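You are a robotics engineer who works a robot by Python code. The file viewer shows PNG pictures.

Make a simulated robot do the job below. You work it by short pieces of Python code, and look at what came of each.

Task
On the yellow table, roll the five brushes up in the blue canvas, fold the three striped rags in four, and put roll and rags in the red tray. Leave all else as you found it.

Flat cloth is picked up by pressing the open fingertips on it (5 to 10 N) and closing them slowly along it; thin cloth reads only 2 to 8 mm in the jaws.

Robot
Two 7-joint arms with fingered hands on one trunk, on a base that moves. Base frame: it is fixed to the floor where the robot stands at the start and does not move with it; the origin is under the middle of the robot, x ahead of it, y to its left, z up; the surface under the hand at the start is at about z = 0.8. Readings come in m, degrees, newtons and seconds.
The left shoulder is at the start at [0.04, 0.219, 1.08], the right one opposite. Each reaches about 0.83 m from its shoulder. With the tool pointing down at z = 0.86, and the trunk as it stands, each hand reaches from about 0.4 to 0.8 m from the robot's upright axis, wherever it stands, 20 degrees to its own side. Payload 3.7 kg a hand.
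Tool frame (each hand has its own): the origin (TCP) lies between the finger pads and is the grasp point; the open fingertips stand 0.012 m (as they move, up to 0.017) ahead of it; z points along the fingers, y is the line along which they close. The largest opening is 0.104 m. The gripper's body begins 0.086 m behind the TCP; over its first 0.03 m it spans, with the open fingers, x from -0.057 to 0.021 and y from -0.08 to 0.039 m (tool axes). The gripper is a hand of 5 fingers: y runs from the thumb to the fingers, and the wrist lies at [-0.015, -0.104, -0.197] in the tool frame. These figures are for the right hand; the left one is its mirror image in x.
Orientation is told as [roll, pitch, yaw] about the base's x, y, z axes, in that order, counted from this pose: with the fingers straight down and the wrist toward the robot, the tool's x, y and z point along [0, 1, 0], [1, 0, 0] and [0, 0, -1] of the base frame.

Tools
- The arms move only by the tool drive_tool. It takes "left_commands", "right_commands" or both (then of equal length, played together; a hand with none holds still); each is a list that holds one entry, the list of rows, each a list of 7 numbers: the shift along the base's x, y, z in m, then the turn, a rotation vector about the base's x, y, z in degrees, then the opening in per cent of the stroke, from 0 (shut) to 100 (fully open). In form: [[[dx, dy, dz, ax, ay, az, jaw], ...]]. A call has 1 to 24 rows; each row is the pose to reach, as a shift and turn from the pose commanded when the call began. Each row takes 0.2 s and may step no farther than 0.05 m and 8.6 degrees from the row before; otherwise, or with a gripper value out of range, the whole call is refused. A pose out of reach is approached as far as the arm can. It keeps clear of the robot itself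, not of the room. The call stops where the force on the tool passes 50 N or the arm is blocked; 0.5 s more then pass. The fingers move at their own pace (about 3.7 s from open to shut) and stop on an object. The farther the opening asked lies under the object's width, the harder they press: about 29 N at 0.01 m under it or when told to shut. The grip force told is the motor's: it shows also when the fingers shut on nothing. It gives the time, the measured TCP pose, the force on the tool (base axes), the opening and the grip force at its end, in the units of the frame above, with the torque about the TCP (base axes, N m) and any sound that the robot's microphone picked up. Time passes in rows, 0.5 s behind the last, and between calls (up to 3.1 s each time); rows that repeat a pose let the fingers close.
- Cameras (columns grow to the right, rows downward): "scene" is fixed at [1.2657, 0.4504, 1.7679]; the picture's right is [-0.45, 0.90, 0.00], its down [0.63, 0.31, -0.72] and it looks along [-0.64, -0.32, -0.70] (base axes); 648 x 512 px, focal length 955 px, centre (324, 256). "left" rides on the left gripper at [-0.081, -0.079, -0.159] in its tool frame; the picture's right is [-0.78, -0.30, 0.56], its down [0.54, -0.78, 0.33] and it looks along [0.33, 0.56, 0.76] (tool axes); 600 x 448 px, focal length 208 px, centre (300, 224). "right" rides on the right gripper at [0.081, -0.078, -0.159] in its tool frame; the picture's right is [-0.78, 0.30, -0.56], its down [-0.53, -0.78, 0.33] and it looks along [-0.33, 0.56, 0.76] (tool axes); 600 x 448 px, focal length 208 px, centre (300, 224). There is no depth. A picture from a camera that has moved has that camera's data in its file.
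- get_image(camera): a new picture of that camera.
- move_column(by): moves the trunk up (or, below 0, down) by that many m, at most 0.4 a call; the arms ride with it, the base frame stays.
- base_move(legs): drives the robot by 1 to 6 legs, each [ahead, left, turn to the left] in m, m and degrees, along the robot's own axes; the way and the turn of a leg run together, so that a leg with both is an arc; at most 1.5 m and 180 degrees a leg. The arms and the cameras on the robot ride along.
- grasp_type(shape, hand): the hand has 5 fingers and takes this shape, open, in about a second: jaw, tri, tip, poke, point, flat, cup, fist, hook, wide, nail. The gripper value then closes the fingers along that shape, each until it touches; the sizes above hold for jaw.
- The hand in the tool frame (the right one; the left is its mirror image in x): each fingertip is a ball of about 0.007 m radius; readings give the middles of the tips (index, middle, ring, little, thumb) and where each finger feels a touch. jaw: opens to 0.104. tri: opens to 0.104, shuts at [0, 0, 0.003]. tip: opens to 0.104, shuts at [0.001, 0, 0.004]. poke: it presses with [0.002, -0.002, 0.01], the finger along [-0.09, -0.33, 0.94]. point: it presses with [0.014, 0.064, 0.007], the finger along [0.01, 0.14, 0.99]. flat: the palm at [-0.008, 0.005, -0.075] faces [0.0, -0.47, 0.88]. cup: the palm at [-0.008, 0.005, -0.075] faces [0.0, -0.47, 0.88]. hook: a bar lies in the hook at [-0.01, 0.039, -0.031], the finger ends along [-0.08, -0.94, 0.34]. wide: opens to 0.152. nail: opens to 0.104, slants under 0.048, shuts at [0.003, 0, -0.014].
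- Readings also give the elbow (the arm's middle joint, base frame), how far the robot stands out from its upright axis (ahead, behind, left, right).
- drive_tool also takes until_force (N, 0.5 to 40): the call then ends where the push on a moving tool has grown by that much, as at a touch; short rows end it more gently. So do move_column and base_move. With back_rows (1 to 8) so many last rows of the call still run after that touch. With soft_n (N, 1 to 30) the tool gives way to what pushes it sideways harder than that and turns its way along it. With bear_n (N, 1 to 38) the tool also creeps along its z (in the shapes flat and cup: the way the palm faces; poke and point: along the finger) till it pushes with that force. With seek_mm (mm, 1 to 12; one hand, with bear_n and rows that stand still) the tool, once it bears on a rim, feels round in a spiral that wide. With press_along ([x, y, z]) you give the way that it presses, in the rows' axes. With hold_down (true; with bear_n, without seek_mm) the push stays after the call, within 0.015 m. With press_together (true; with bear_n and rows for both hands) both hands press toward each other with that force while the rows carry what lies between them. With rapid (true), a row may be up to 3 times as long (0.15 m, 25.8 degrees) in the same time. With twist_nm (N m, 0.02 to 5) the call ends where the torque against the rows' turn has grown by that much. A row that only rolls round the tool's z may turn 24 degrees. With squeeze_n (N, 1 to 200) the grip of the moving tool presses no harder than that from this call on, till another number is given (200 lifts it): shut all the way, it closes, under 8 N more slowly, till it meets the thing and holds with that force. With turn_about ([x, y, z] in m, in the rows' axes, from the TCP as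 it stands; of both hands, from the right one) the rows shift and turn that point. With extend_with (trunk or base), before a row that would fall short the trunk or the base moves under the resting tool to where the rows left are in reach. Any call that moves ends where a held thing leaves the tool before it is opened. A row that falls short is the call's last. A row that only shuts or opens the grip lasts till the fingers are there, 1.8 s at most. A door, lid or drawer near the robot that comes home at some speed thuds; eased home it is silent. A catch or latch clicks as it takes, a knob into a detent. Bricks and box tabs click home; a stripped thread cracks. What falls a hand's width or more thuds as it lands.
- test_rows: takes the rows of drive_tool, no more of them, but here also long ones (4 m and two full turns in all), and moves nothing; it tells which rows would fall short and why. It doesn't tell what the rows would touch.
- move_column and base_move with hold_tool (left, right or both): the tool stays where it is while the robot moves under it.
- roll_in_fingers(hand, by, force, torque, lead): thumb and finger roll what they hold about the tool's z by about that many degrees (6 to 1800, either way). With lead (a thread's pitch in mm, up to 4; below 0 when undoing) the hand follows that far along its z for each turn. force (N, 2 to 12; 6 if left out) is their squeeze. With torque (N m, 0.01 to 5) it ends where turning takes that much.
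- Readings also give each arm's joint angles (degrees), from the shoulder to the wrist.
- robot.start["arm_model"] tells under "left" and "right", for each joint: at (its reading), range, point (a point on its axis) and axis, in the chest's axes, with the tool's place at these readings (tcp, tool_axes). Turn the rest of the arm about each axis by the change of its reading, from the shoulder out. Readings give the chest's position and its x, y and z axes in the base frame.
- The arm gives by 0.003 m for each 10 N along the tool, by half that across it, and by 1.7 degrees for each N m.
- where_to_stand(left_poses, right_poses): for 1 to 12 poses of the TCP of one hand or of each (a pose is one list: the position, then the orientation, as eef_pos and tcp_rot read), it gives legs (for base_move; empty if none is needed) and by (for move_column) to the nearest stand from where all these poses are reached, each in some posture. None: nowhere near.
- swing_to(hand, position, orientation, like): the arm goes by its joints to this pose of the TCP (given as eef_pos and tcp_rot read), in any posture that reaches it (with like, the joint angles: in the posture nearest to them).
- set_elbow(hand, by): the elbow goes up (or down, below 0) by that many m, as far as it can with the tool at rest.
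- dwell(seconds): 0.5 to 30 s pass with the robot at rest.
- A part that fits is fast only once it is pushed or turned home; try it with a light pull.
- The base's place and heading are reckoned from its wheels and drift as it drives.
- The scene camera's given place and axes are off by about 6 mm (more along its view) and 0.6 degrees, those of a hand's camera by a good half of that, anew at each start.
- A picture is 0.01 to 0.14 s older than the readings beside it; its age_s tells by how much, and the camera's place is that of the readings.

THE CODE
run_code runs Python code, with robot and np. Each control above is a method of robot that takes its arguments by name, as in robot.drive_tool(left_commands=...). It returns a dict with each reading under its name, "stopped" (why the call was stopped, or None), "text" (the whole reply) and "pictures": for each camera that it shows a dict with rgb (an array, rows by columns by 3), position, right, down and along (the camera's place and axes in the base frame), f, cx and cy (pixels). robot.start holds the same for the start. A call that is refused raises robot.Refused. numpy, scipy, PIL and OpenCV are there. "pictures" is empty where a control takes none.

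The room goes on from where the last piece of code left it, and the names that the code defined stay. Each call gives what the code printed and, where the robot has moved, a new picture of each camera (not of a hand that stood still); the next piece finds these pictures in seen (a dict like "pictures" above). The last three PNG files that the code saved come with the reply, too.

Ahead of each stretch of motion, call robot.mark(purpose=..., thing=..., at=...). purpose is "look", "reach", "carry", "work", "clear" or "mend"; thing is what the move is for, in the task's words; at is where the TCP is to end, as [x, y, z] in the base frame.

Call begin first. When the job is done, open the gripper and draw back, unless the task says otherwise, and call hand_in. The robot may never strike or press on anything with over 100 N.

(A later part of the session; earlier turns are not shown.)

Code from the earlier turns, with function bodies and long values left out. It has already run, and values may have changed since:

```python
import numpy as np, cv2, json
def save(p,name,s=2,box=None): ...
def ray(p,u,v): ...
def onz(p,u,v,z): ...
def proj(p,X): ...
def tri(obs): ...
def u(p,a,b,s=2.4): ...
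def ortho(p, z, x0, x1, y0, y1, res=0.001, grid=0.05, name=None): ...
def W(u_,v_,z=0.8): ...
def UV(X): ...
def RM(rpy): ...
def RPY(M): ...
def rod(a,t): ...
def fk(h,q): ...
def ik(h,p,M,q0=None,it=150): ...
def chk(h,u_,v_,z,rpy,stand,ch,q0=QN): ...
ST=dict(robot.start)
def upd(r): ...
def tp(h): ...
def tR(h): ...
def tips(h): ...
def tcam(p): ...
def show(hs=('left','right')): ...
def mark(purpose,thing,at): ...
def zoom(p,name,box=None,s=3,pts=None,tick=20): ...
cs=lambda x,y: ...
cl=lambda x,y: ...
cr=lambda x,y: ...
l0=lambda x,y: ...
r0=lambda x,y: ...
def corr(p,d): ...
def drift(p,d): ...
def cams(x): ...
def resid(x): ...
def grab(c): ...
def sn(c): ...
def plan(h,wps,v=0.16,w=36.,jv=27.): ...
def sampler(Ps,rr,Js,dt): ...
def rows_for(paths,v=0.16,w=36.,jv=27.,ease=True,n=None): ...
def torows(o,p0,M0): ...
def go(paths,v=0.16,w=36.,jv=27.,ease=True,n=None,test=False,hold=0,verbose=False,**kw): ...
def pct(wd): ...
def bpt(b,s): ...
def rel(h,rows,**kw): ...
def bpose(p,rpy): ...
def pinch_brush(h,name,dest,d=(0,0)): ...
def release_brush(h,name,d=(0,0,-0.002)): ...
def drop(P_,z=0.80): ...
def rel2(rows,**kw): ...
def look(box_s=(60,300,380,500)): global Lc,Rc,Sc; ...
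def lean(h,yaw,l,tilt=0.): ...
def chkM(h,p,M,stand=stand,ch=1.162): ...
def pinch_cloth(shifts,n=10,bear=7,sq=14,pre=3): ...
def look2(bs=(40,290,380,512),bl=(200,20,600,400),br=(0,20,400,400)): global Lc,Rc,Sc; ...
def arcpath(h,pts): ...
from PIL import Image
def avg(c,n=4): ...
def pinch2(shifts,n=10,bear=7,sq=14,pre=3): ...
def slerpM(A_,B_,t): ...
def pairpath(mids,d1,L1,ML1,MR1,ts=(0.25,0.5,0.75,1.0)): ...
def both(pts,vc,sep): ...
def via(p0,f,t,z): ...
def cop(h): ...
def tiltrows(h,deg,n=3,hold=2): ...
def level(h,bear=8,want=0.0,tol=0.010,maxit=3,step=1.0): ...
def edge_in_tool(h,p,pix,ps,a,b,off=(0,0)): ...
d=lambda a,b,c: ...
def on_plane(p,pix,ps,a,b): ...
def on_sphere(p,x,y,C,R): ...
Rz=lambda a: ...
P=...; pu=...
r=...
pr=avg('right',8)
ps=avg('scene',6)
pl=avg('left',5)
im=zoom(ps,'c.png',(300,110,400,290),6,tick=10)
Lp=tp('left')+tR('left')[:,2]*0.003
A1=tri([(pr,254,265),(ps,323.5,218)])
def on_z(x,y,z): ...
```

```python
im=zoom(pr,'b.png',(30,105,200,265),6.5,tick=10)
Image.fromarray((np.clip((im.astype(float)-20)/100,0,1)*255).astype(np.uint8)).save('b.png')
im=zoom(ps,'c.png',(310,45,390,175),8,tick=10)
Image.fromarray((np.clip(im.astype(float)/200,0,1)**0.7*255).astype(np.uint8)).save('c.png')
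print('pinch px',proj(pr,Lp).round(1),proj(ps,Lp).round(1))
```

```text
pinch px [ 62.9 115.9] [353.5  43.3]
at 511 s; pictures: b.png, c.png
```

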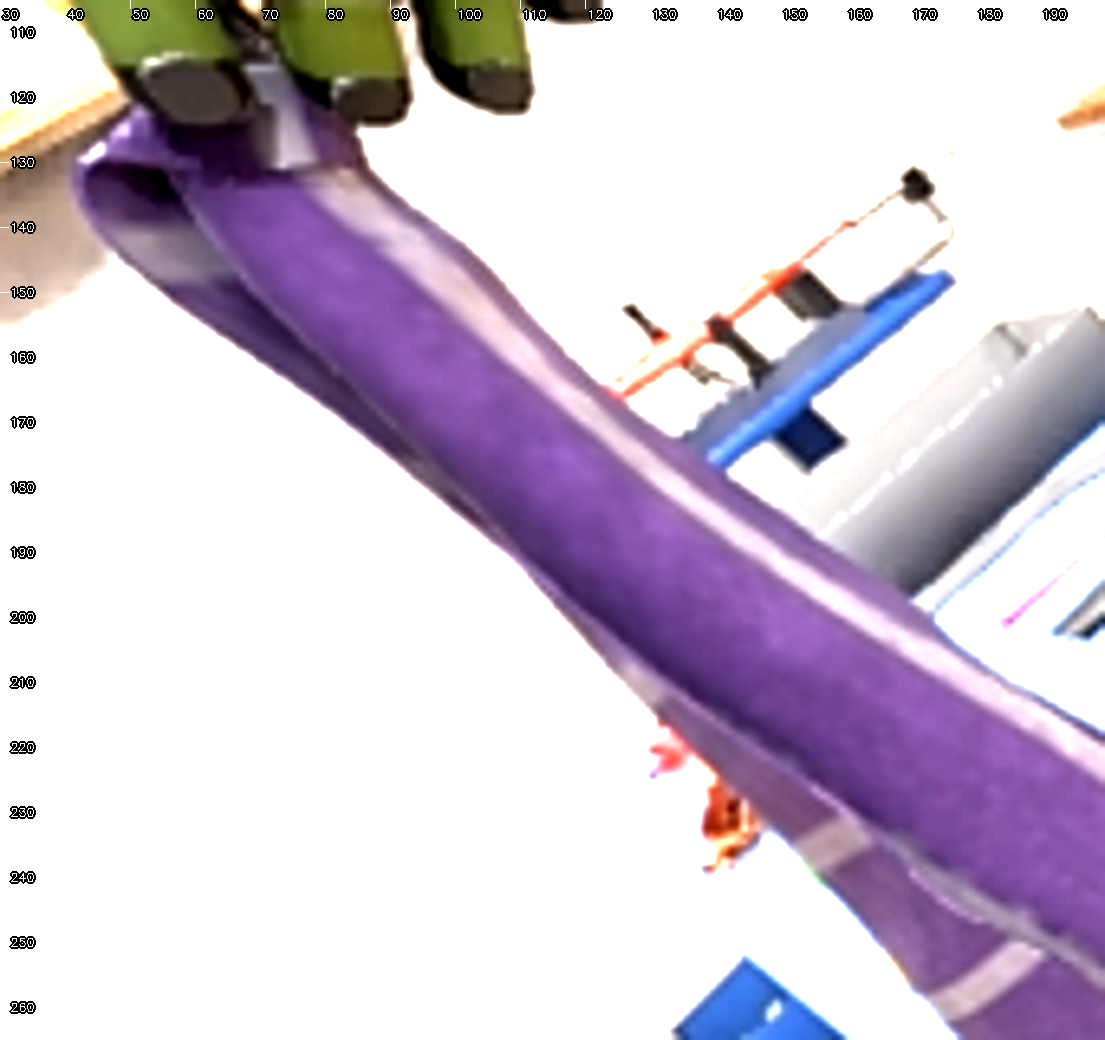

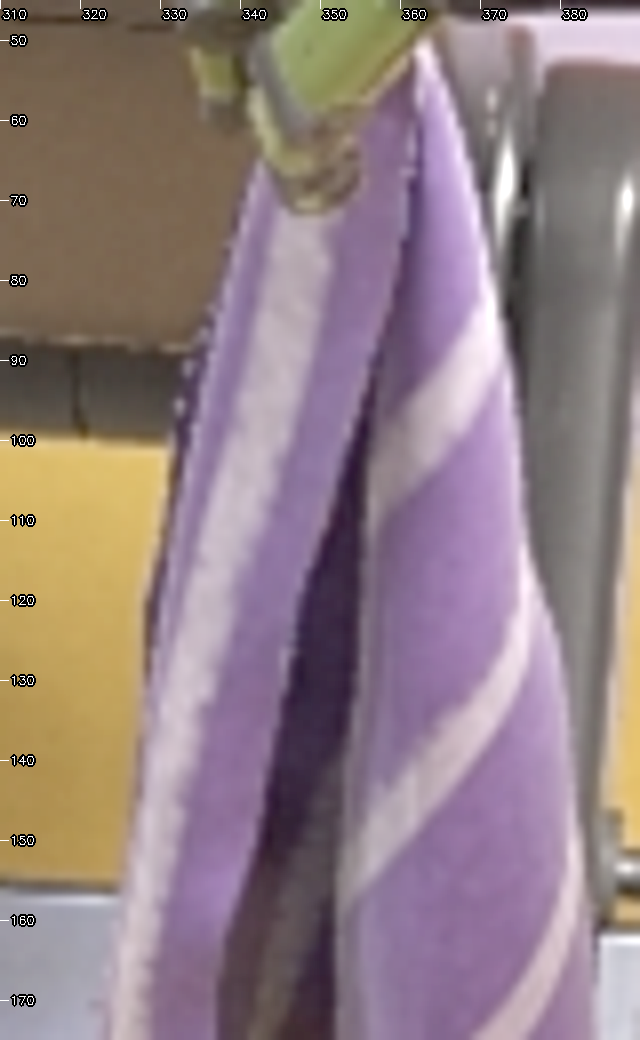

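```python
def tst(h,p,M):
    r=robot.test_rows(**{h+'_commands':[torows(rows_for({h:[(p,M,None)]},0.16,36,27,True,6)[h],tp(h),tR(h))]});return r['text'].split('\n')[0][:260]
for p,yw,l_,t_ in [((0.36,-0.09,1.175),-88,-50,25),((0.34,-0.10,1.175),-88,-50,25),((0.34,-0.12,1.175),-88,-55,30),((0.33,-0.14,1.175),-90,-60,30),((0.35,-0.12,1.175),-80,-55,25)]:
    print(p,yw,l_,t_,tst('left',p,lean('left',yw,l_,t_)))
print(on_plane(pr,[(75,165),(95,180),(110,192),(130,212)],ps,(334,87),(328,122)))
```

```text
(0.36, -0.09, 1.175) -88 -50 25 every row is in reach
(0.34, -0.1, 1.175) -88 -50 25 every row is in reach
(0.34, -0.12, 1.175) -88 -55 30 every row is in reach
(0.33, -0.14, 1.175) -90 -60 30 every row is in reach
(0.35, -0.12, 1.175) -80 -55 25 every row is in reach
(75, 165) [ 0.3488 -0.1007  1.1373] scene [339.7  53.7]
(95, 180) [ 0.3482 -0.1032  1.1193] scene [337.6  66.1]
(110, 192) [ 0.3472 -0.1053  1.104 ] scene [335.9  76.1]
(130, 212) [ 0.3423 -0.1089  1.0788] scene [333.4  90.8]
[array([ 0.34878865, -0.10068532,  1.1373294 ]), array([ 0.34823863, -0.10317959,  1.11929979]), array([ 0.347196  , -0.10530599,  1.10402721]), array([ 0.34233058, -0.10888573,  1.07884703])]
at 511 s; pictures: scene
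```

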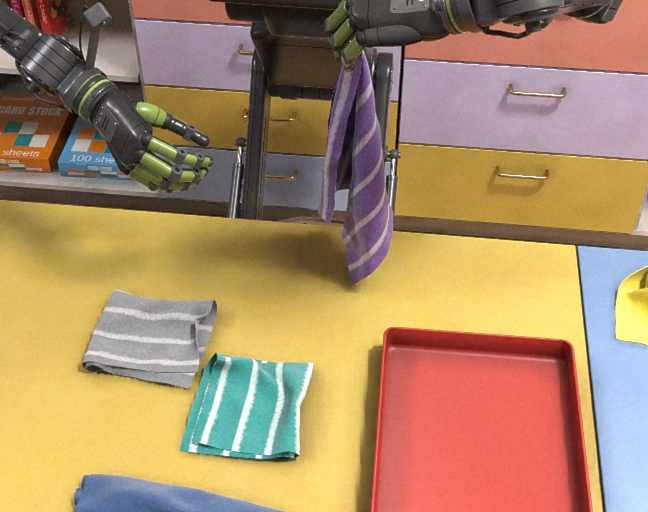

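```python
for p in [(0.36,-0.115,1.18),(0.345,-0.12,1.178),(0.33,-0.14,1.175)]:
    P={'left':[(p,lean('left',-88,-58,28),None)]}
    r=go(P,test=True)
    if 'every row' in r['text']: break
if 'every row' in r['text']:
    mark('work','purple striped rag: let its edge hang free',p)
    r=go(P,w=30)
    show(['left'])
    pr=avg('right',2);pl=avg('left',1);ps=avg('scene',1)
    pr=avg('right',4);pl=avg('left',3);ps=avg('scene',3)
    zoom(ps,'c.png',(220,0,420,320),3.4)
    im=zoom(pr,'b.png',(0,90,300,380),3.4,tick=20)
    Image.fromarray((np.clip((im.astype(float)-20)/130,0,1)*255).astype(np.uint8)).save('b.png')
    zoom(pl,'a.png',(200,220,420,448),4.4,tick=20)
```

```text
6 rows: every row is in reach
left fingertips at the last pose, as now bent (base frame): [[0.377, 0.001, 1.186], [0.386, 0.007, 1.172], [0.394, 0.014, 1.157], [0.409, 0.024, 1.151], [0.373, 0.013, 1.18]]
left uvz [ 0.3595 -0.1149  1.1802] rpy [-60.5 -12.9 -64.8] F [0.1 0.2 0.1] w 0.0035 g 14.0 q [ 82  35 -57  67 146 -90  -6] el [0.21 0.18 1.13]
  t 512.5 stopped None
at 516 s; pictures: scene, left, c.png, b.png, a.png
```

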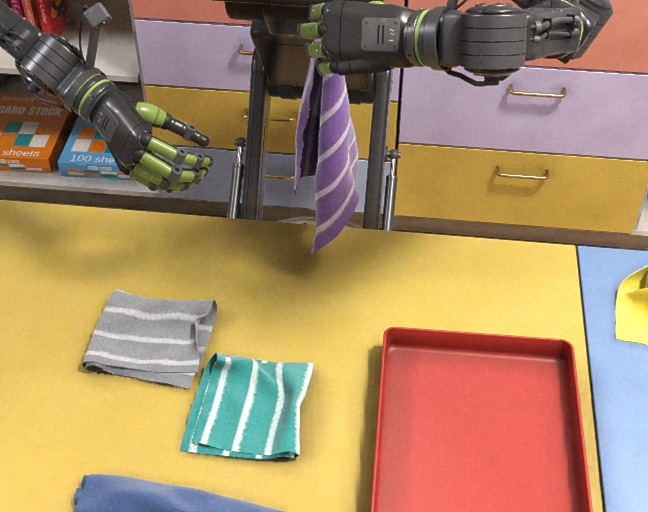

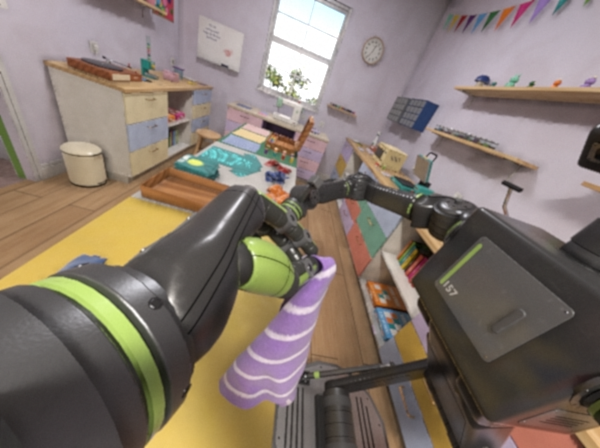

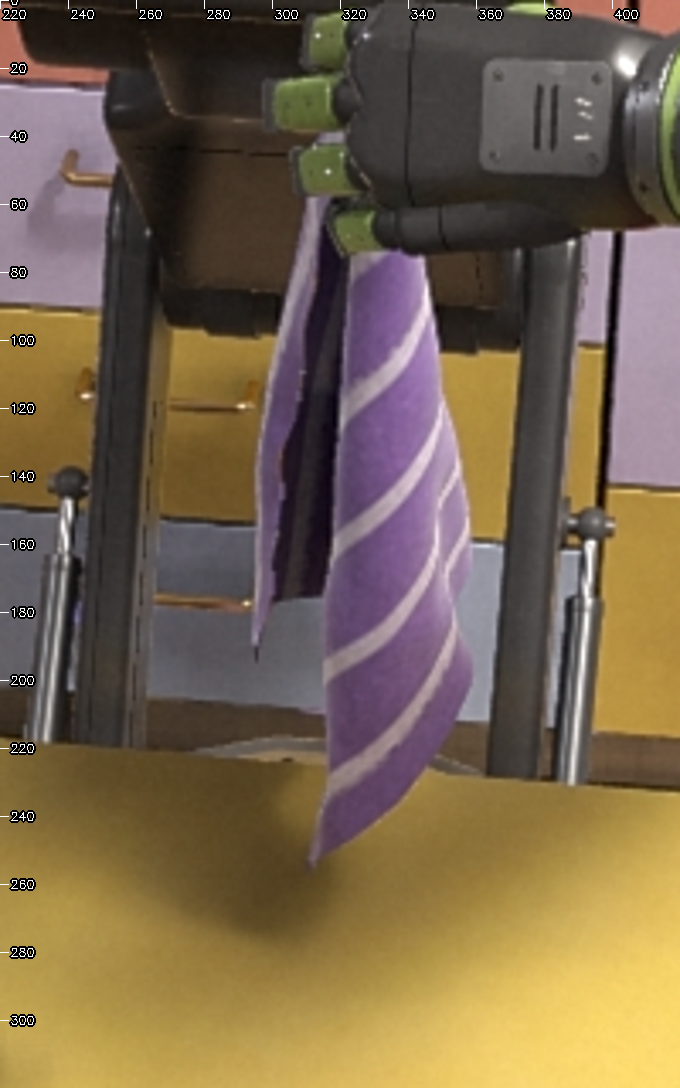

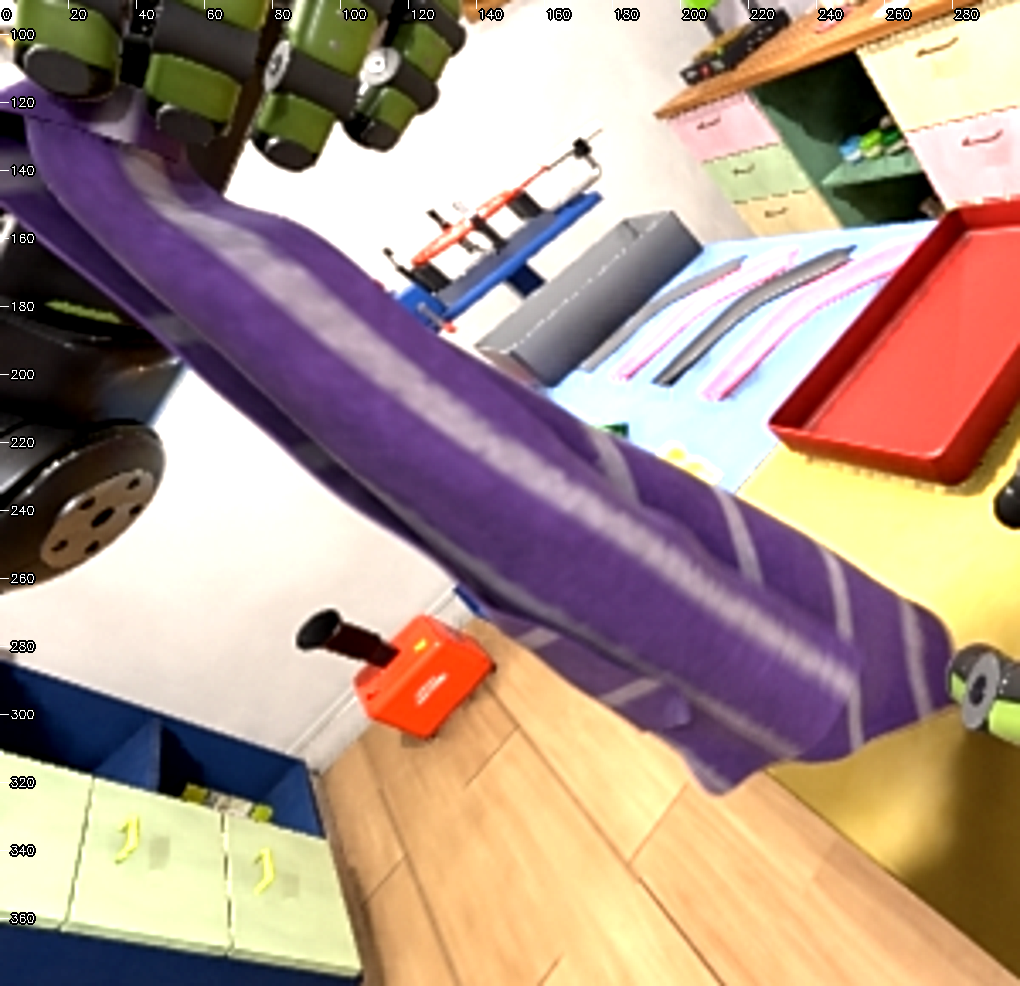

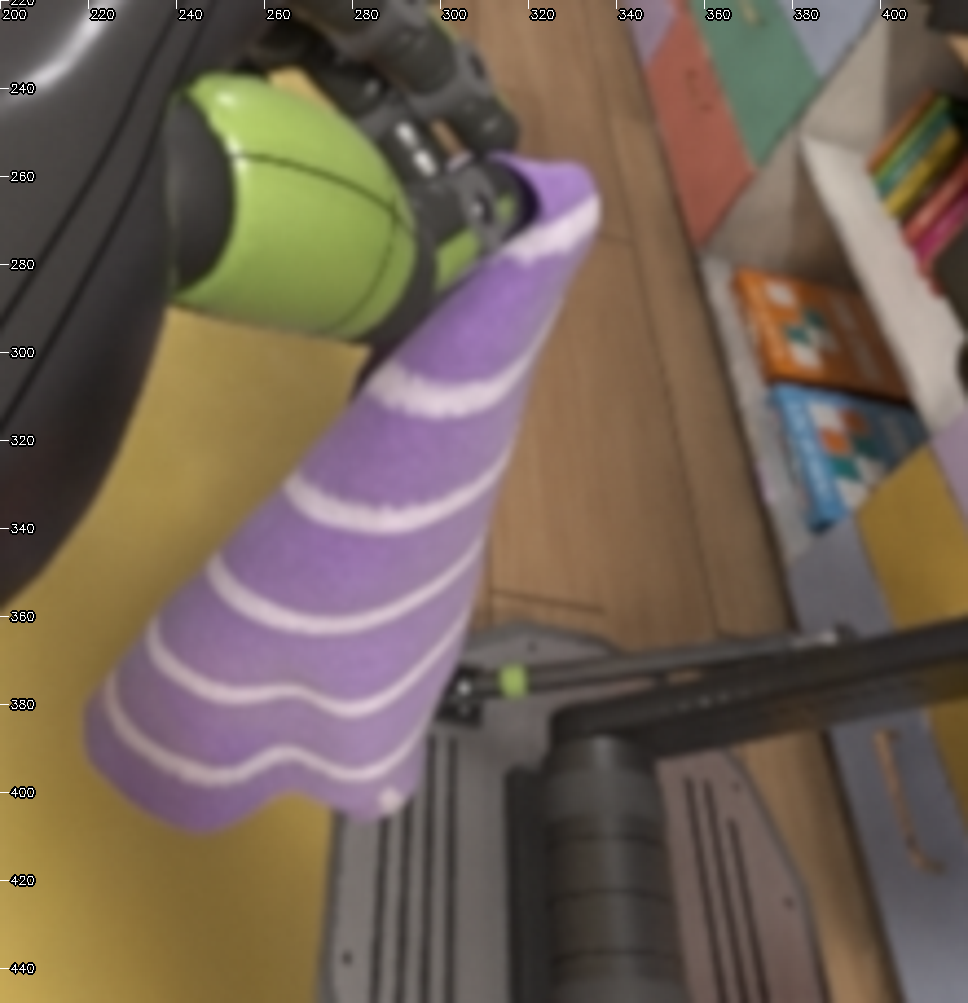

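```python
pr=avg('right',10);ps=avg('scene',6);pl=avg('left',5)
im=zoom(pr,'b.png',(100,220,270,335),6.5,tick=10)
Image.fromarray((np.clip((im.astype(float)-20)/100,0,1)*255).astype(np.uint8)).save('b.png')
im=zoom(ps,'c.png',(280,90,370,215),8,tick=10)
Image.fromarray((np.clip(im.astype(float)/200,0,1)**0.6*255).astype(np.uint8)).save('c.png')
zoom(pl,'a.png',(255,330,325,420),11,tick=10)
Lp=tp('left')+tR('left')[:,2]*0.003
print('A corner',tri([(pr,253,284),(ps,295.5,194)]))
for R_ in (0.23,0.24,0.25):
    X=on_sphere(pr,203,302,Lp,R_)[1];print('B corner',R_,X,proj(ps,X).round(0),proj(pl,X).round(0))
```

```text
A corner (array([ 0.355 , -0.1602,  0.912 ]), array([0.0021, 0.0021]))
B corner 0.23 [ 0.3032 -0.1526  0.9582] [305. 146.] [294. 346.]
B corner 0.24 [ 0.3013 -0.1369  0.9463] [316. 153.] [292. 360.]
B corner 0.25 [ 0.2997 -0.1228  0.9356] [327. 159.] [290. 372.]
at 516 s; pictures: b.png, c.png, a.png
```

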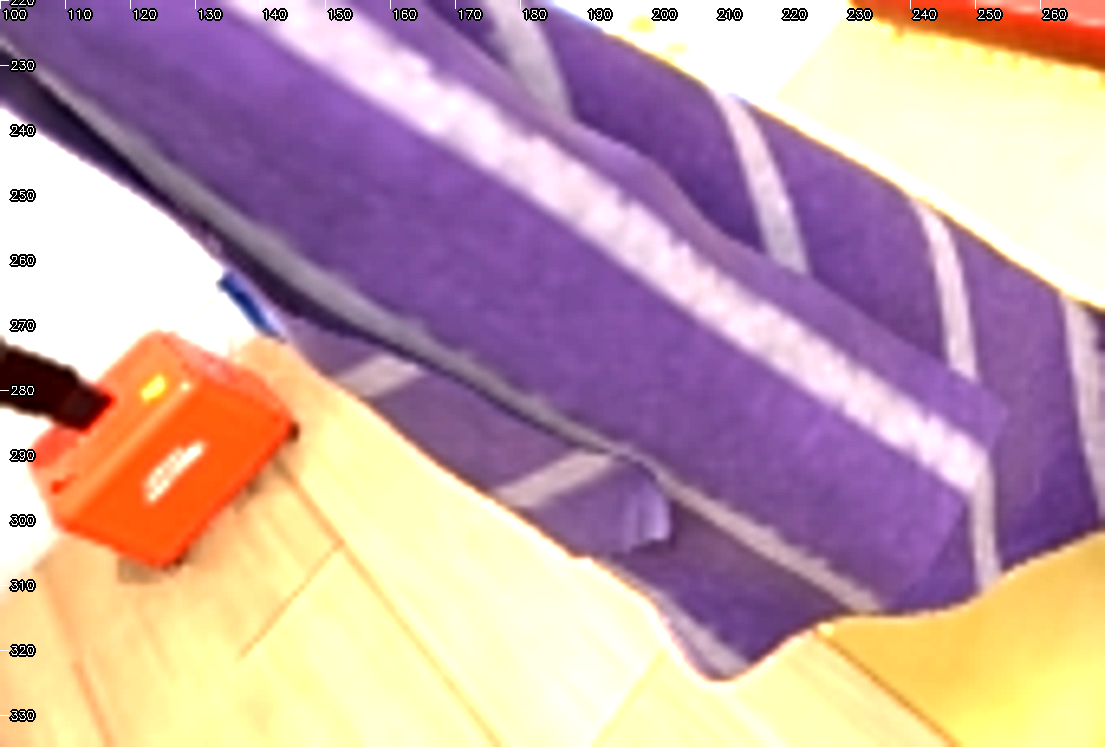

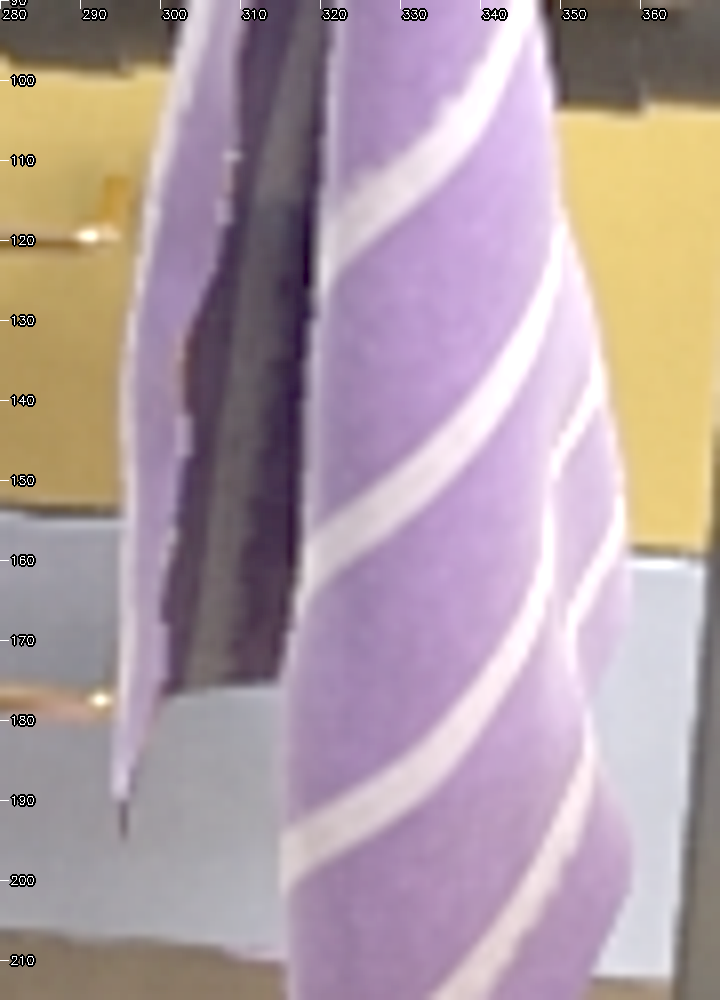

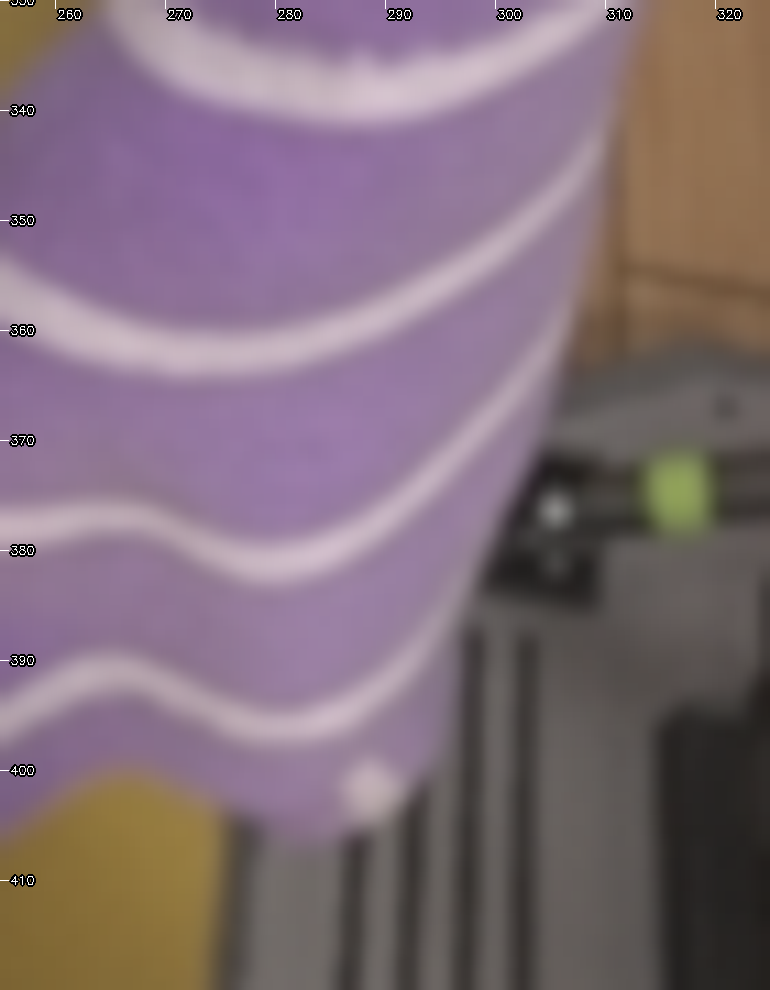

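```python
def match(p,pix,ps,curve):
    curve=np.array(curve,float);t=np.linspace(0,len(curve)-1,300)
    C=np.stack([np.interp(t,np.arange(len(curve)),curve[:,k]) for k in (0,1)],1);out=[]
    for x,y in pix:
        best=min(((tri([(p,x,y),(ps,*c)]),c) for c in C),key=lambda a:a[0][1].sum());out.append(best[0][0]);print((x,y),best[0],best[1].round(1))
    return out
print('edge');EA=match(pr,[(254,282),(240,274),(222,263),(205,252),(187,239)],ps,[(295.5,196),(296.5,187),(300,175),(301,160),(303,145),(303,132),(307,122),(309,105)])
print('stripe1');SA=match(pr,[(249,293),(225,277),(200,260)],ps,[(295,192),(294.5,180),(295,160),(296,135),(298,115)])
print('bottom s2',tri([(pr,232,313),(ps,306,176)]))
print('cone far edge');match(pr,[(275,275),(262,266),(243,251),(210,234)],ps,[(312,255),(318,232),(316,198),(318,162),(320,121)])
for ro,yw in [(55,70),(50,75),(45,80),(55,60)]:
    print(ro,yw,tst('right',(0.345,-0.16,0.93),RM([ro,0,yw])),'|',tst('right',np.array((0.345,-0.16,0.93))-0.07*RM([ro,0,yw])[:,2],RM([ro,0,yw])))
```

```text
edge
(254, 282) (array([ 0.3584, -0.1595,  0.9117]), array([0.0018, 0.0018])) [295.5 196. ]
(240, 274) (array([ 0.3568, -0.1547,  0.9372]), array([0., 0.])) [297.9 182.1]
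(222, 263) (array([ 0.3543, -0.1503,  0.9703]), array([0.0001, 0.0001])) [300.9 162.2]
(205, 252) (array([ 0.3527, -0.1473,  0.9988]), array([0., 0.])) [303.  144.3]
(187, 239) (array([ 0.3525, -0.1444,  1.0263]), array([0., 0.])) [304.8 127.5]
stripe1
(249, 293) (array([ 0.3428, -0.1615,  0.9073]), array([0., 0.])) [295. 192.]
(225, 277) (array([ 0.3418, -0.1604,  0.96  ]), array([0., 0.])) [295.  161.7]
(200, 260) (array([ 0.3413, -0.1582,  1.0033]), array([0., 0.])) [296.  135.8]
bottom s2 (array([ 0.3071, -0.1522,  0.906 ]), array([0.0017, 0.0017]))
cone far edge
(275, 275) (array([ 0.396 , -0.1301,  0.845 ]), array([0., 0.])) [312.6 252.8]
(262, 266) (array([ 0.3935, -0.1233,  0.8796]), array([0.0001, 0.0001])) [317.5 233.8]
(243, 251) (array([ 0.39  , -0.1253,  0.9353]), array([0., 0.])) [316.2 201. ]
(210, 234) (array([ 0.3772, -0.1239,  0.9972]), array([0., 0.])) [318.2 158.3]
55 70 every row is in reach | every row is in reach
50 75 every row is in reach | every row is in reach
45 80 every row is in reach | every row is in reach
55 60 every row is in reach | every row is in reach
at 516 s; pictures: scene
```

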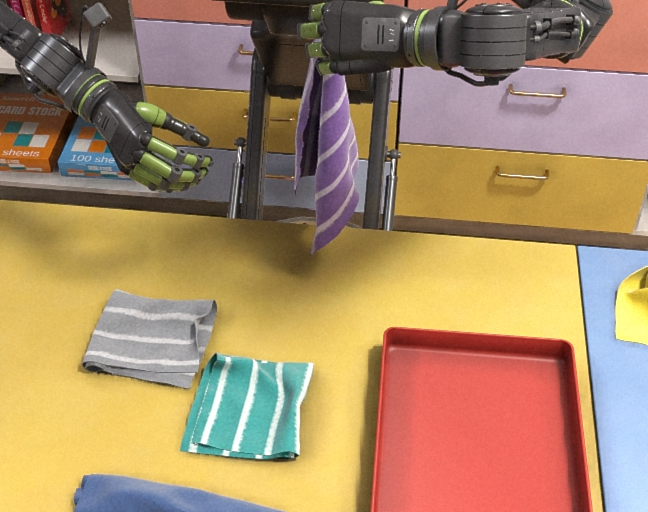

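```python
MG=RM([50,0,80]);Pg=d(0.3415,-0.1655,0.931)
P={'right':[((0.42,-0.235,0.99),RM([56,0,48]),None),(Pg-0.065*MG[:,2],MG,pct(0.026))]}
r=go(P,test=True)
if 'every row' in r['text']:
    mark('reach','purple striped rag, second corner',Pg-0.065*MG[:,2])
    r=go(P)
    show(['right'])
    pr=avg('right',4);ps=avg('scene',3);pl=avg('left',2)
    im=zoom(pr,'b.png',(180,170,360,340),5.5,tick=10,pts=[Pg,EA[0],EA[1],EA[2]])
    Image.fromarray((np.clip((im.astype(float)-10)/150,0,1)*255).astype(np.uint8)).save('b.png')
    zoom(ps,'c.png',(230,110,370,260),6.5,tick=10,pts=tips('right'))
```

```text
11 rows: every row is in reach
right fingertips at the last pose, as now bent (base frame): [[0.415, -0.012, 0.975], [0.426, -0.011, 0.962], [0.439, -0.007, 0.953], [0.458, -0.003, 0.949], [0.428, -0.06, 0.971]]
right uvz [ 0.3908 -0.1736  0.9732] rpy [50.4  0.1 79.9] F [ 0.2  0.3 -0.2] w 0.0251 g 0.1 q [ 77   2 -68  32 124 -97 -31] el [ 0.26 -0.42  1.1 ]
  t 518.9 stopped None
at 519 s; pictures: scene, right, b.png, c.png
```

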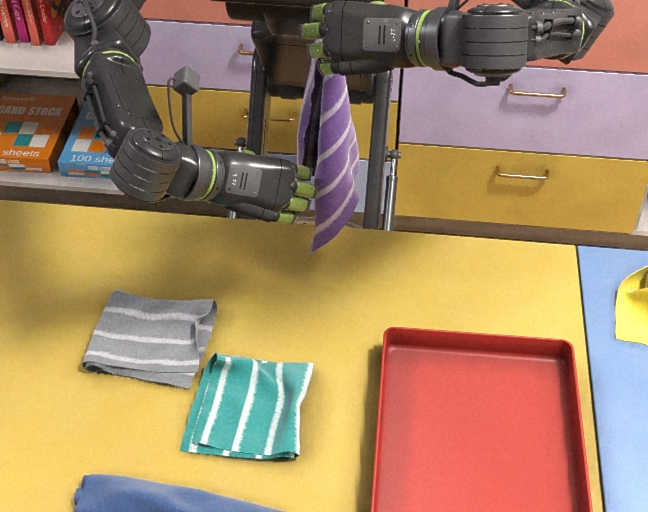

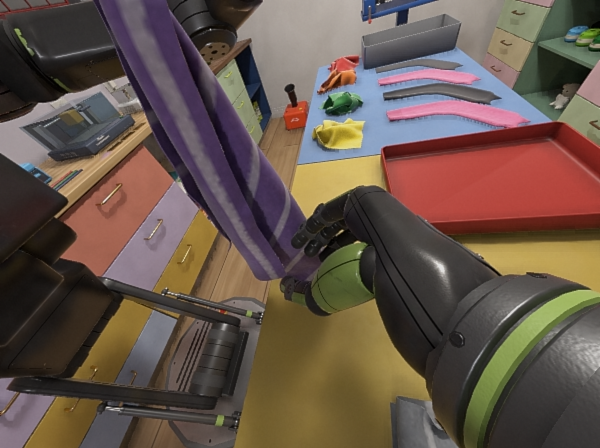

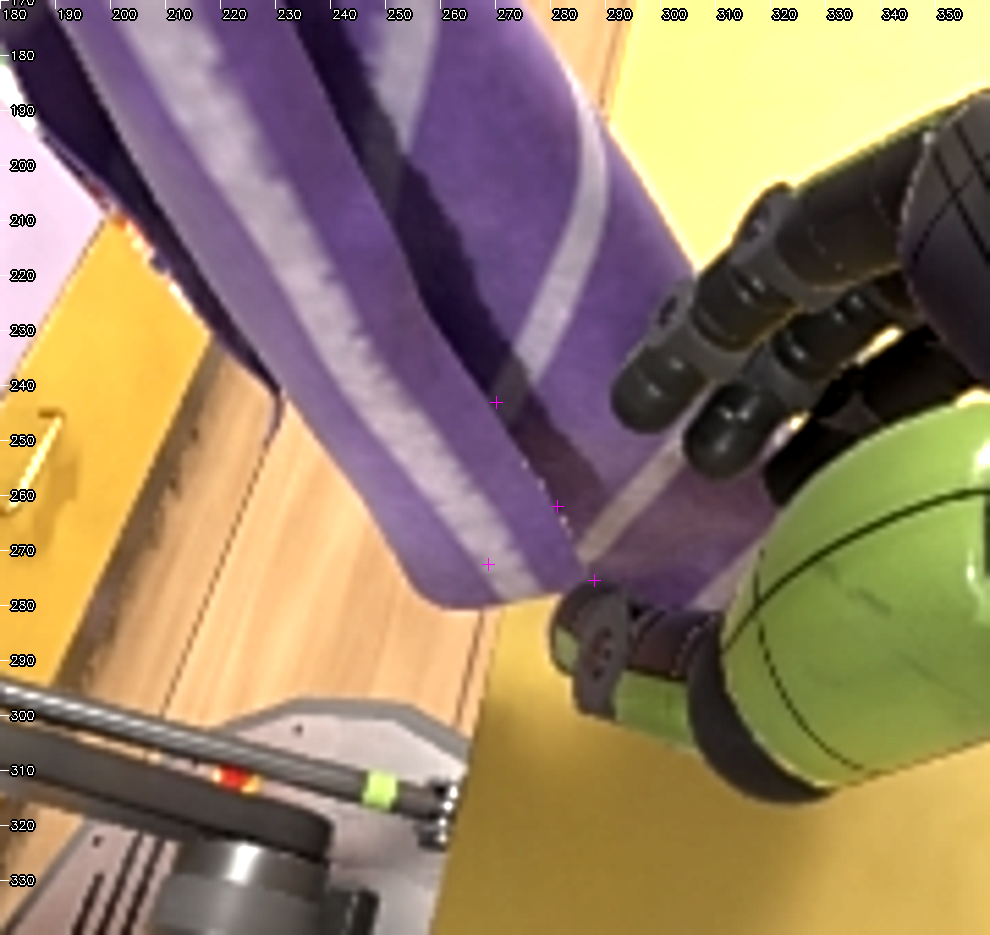

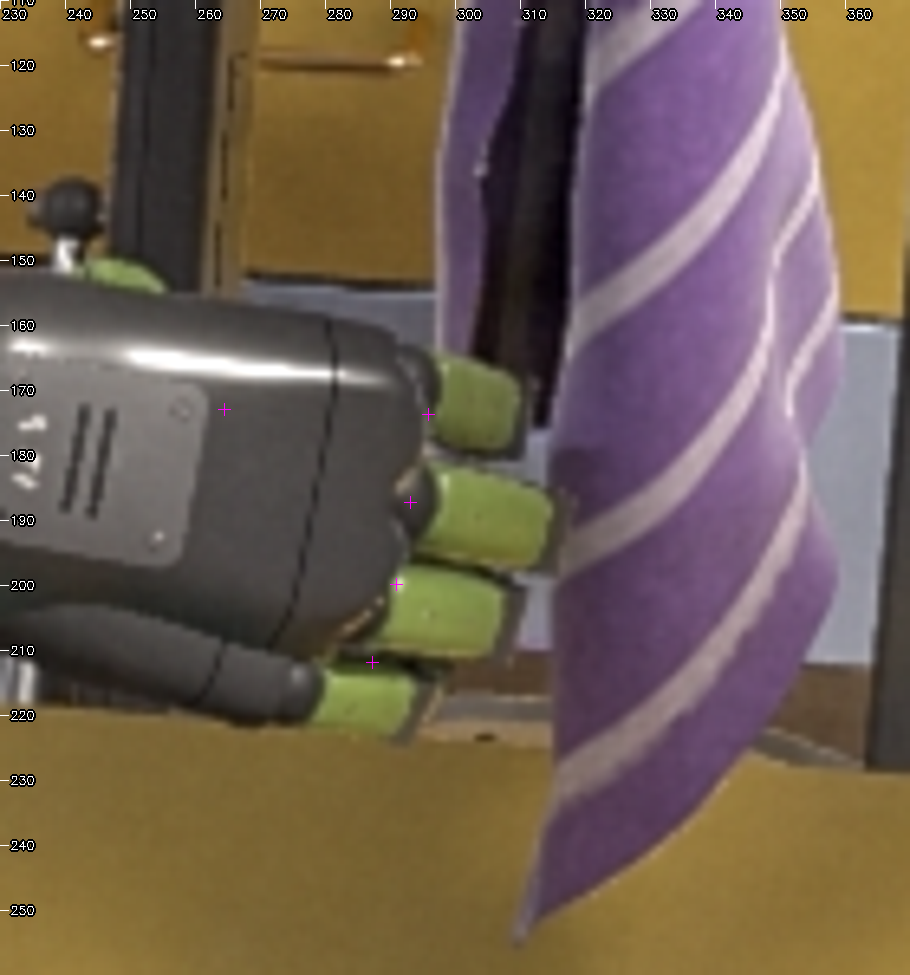

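```python
MG=RM([50,0,68]);Pg=d(0.340,-0.163,0.933)
P={'right':[((0.378,-0.166,0.957),RM([50,0,71]),pct(0.020)),(Pg,MG,None)]}
r=go(P,test=True)
if 'every row' in r['text']:
    mark('reach','purple striped rag, second corner',Pg)
    r=go(P,v=0.05)
    show(['right']);print(ST['right_fingertips'])
    pr=avg('right',4);ps=avg('scene',3)
    im=zoom(pr,'b.png',(220,190,350,320),7.5,tick=10,pts=[tp('right')+MG[:,2]*0.003])
    Image.fromarray((np.clip((im.astype(float)-10)/150,0,1)*255).astype(np.uint8)).save('b.png')
    zoom(ps,'c.png',(230,110,370,260),6.5,tick=10)
```

```text
4 rows: every row is in reach
right fingertips at the last pose, as now bent (base frame): [[0.369, -0.021, 0.935], [0.38, -0.022, 0.922], [0.393, -0.022, 0.912], [0.413, -0.02, 0.908], [0.372, -0.063, 0.931]]
right uvz [ 0.3392 -0.1633  0.9334] rpy [50.  -0.  68.2] F [ 0.2  0.2 -0.3] w 0.0192 g 0.0 q [ 67  19 -70  70 122 -72 -12] el [ 0.23 -0.52  1.05]
  t 521.2 stopped None
[[0.0061, 0.0167, 0.0038], [-0.0108, 0.0171, 0.0045], [-0.0273, 0.0172, -0.0001], [-0.0428, 0.02, -0.0124], [0.0006, -0.017, 0.0032]]
at 522 s; pictures: scene, right, b.png, c.png
```

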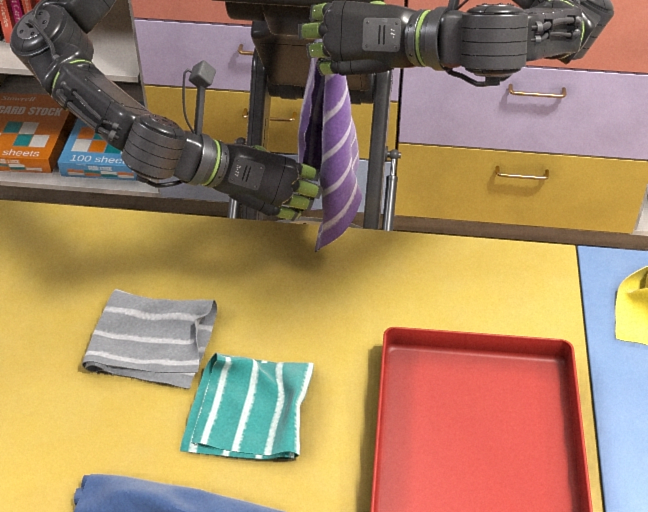

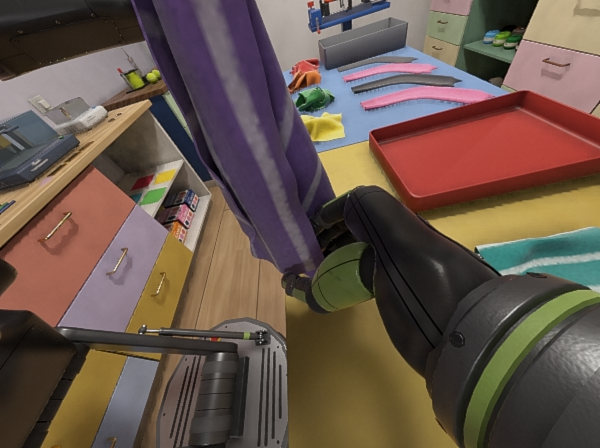

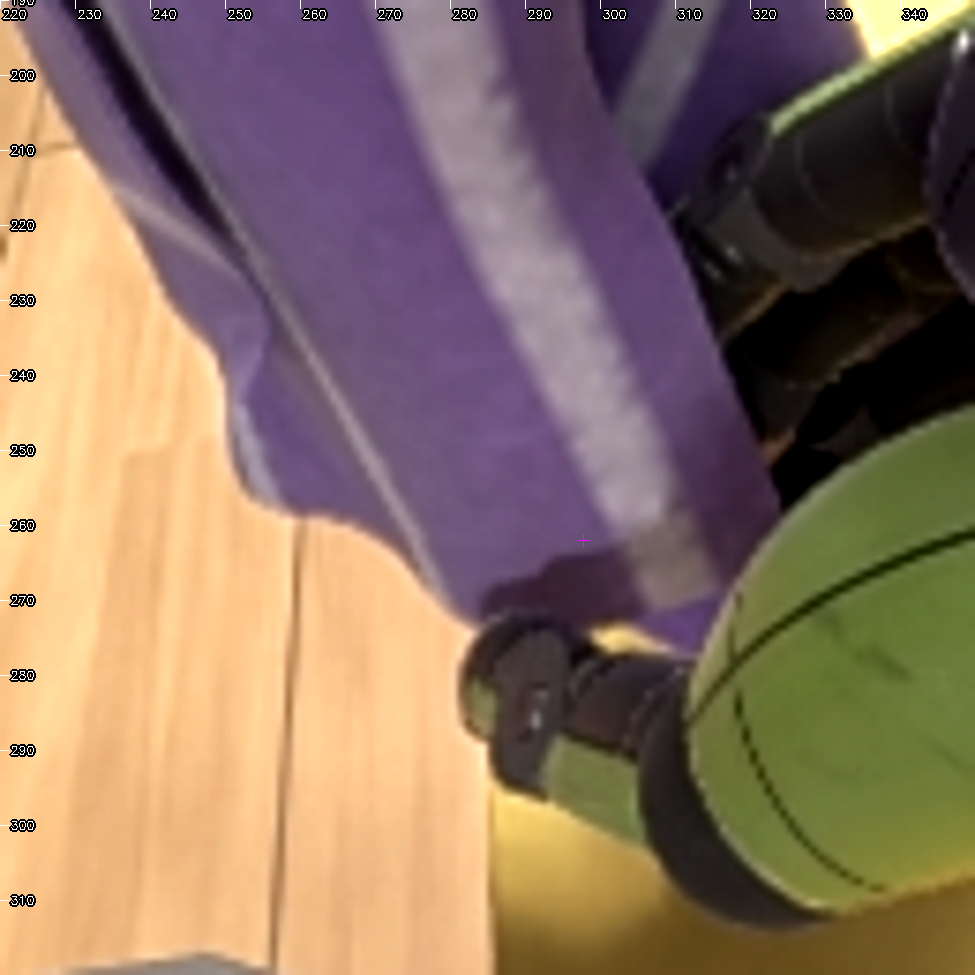

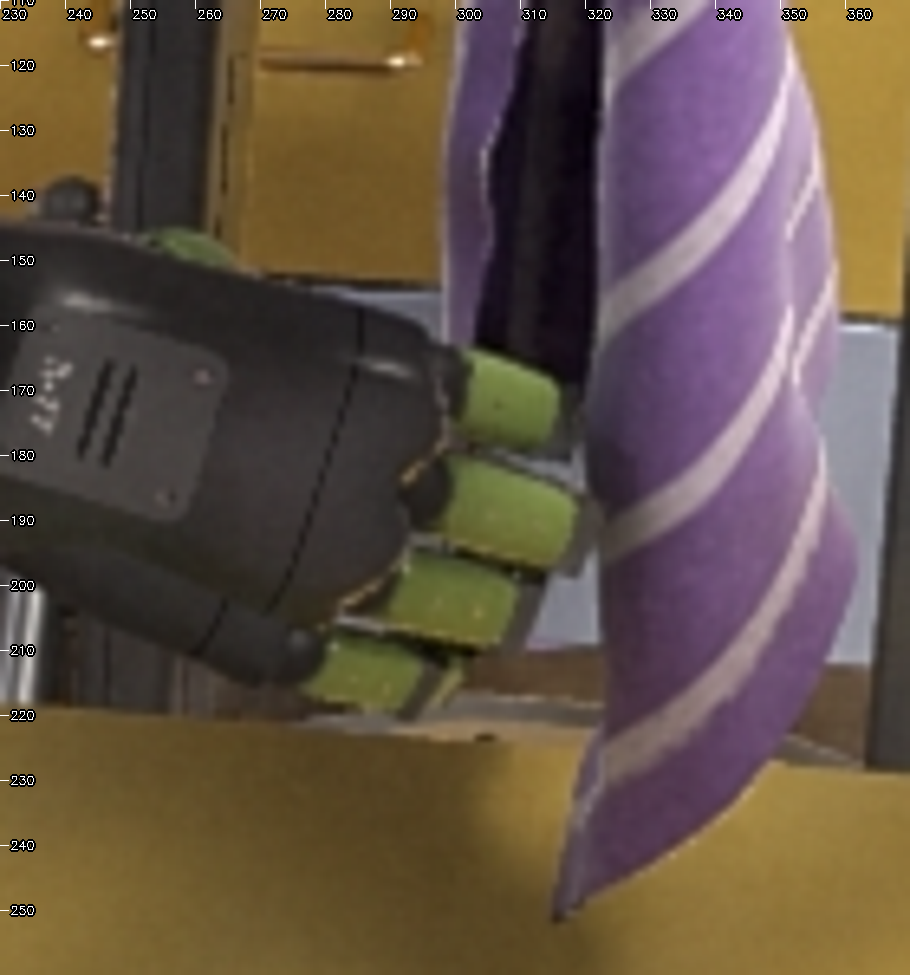

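```python
Pc=tp('right')+0.003*MG[:,1]+d(0.001,0,0.004)
mark('reach','purple striped rag, second corner',Pc)
r=go({'right':[(Pc,MG,0)]},n=5,hold=2,squeeze_n=14)
show(['left','right']);print(ST['right_fingertips'],np.linalg.norm(tp('left')-tp('right')))
pr=avg('right',4)
im=zoom(pr,'b.png',(220,190,350,320),7.5,tick=10)
Image.fromarray((np.clip((im.astype(float)-10)/150,0,1)*255).astype(np.uint8)).save('b.png')
```

```text
left uvz [ 0.3597 -0.1135  1.1801] rpy [-60.4 -13.  -64.8] F [-0.3  0.2  0.3] w 0.0032 g 13.6 q [ 82  35 -57  68 146 -90  -6] el [0.21 0.18 1.13]
right uvz [ 0.3418 -0.1603  0.9366] rpy [50.  -0.  68.2] F [ 0.   0.3 -0.5] w 0.0049 g 14.1 q [ 67  19 -70  69 122 -72 -12] el [ 0.23 -0.52  1.05]
  t 523.8 stopped None
[[0.0062, 0.0081, 0.0036], [-0.0109, 0.0073, 0.0027], [-0.0273, 0.0043, 0.0003], [-0.0426, 0.0064, -0.0118], [-0.0006, -0.005, 0.0004]] 0.24860454541299112
at 524 s; pictures: scene, right, b.png
```

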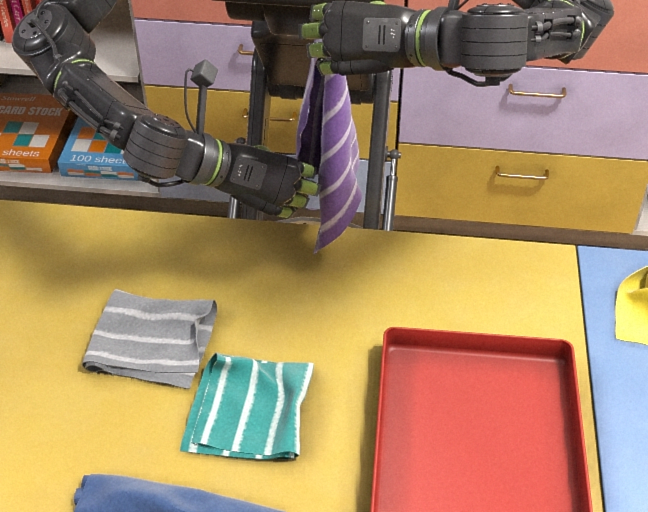

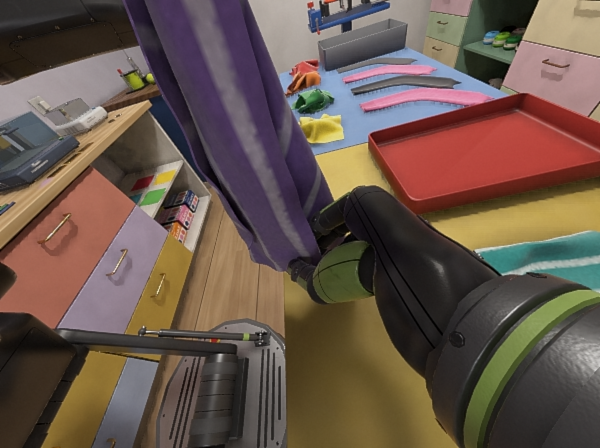

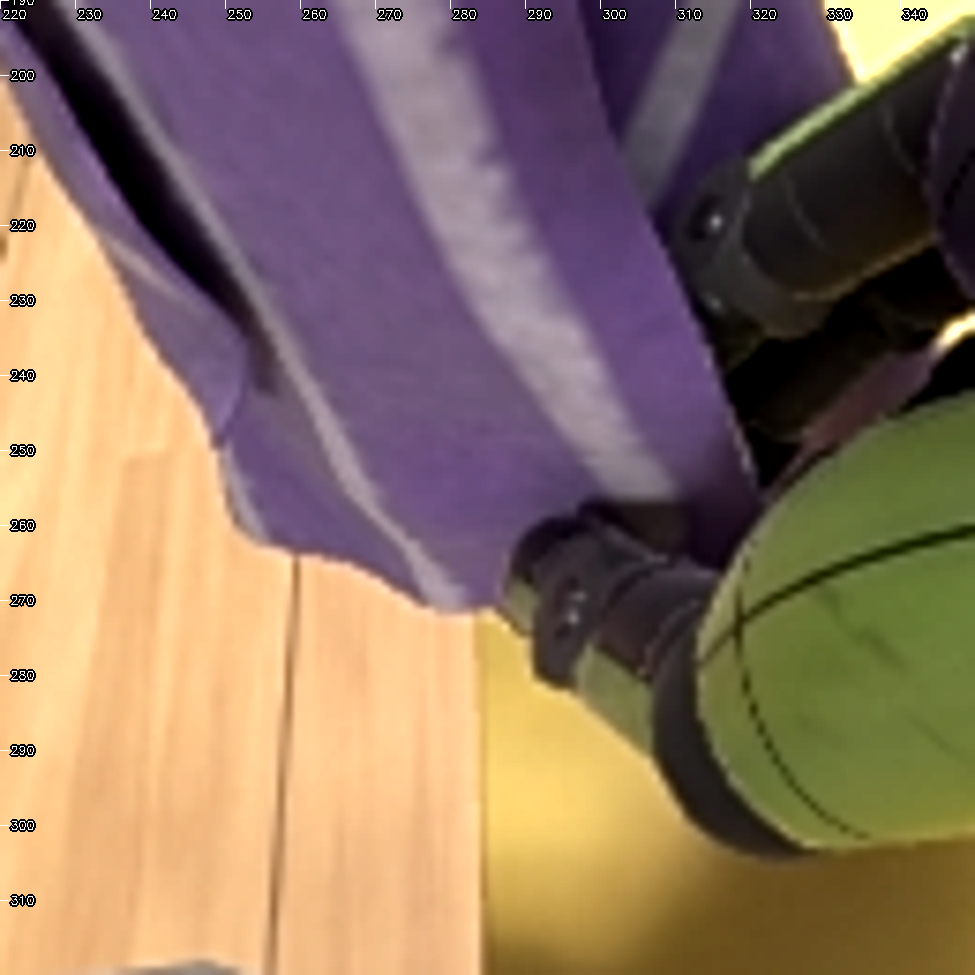

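```python
vc=-0.213;sep=0.246
P=pairpath([(0.375,-0.155,1.085),(0.405,-0.178,1.105),(0.438,-0.198,1.11),(0.467,vc,1.10)],(0,-1,0),sep,lean('left',-70,18,25),lean('right',16,16))
r=go(P,test=True)
if 'every row' in r['text']:
    mark('work','purple striped rag: spread it between the hands',(0.467,vc,1.10))
    r=go(P,v=0.12)
    show(['left','right'])
    pl=avg('left',1);pr=avg('right',1); ps=avg('scene',1)
    zoom(pl,'a.png',(230,100,600,448),2.8)
    zoom(pr,'b.png',(20,20,350,380),2.8)
    zoom(ps,'c.png',(80,20,420,340),3)
```

```text
13 rows: every row is in reach
left fingertips at the last pose, as now bent (base frame): [[0.472, 0.056, 1.099], [0.483, 0.069, 1.104], [0.493, 0.083, 1.11], [0.498, 0.094, 1.125], [0.469, 0.07, 1.097]]
right fingertips at the last pose, as now bent (base frame): [[0.556, -0.153, 1.098], [0.564, -0.167, 1.101], [0.57, -0.183, 1.104], [0.577, -0.195, 1.117], [0.548, -0.166, 1.098]]
left uvz [ 0.4668 -0.0912  1.1001] rpy [ 19.5 -30.  -79.1] F [-0.3 -0.1  0.4] w 0.0032 g 13.9 q [ 72  50 -54  95 109 -49 -47] el [0.16 0.24 1.1 ]
right uvz [ 0.4669 -0.3368  1.1011] rpy [ -4.8 -15.7  16.7] F [-0.2  0.6  0.1] w 0.0046 g 13.9 q [ 99  44 -81 109  57 -72  52] el [ 0.19 -0.64  1.2 ]
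  t 527.5 stopped None
at 529 s; pictures: scene, right, left, a.png, b.png, c.png
```

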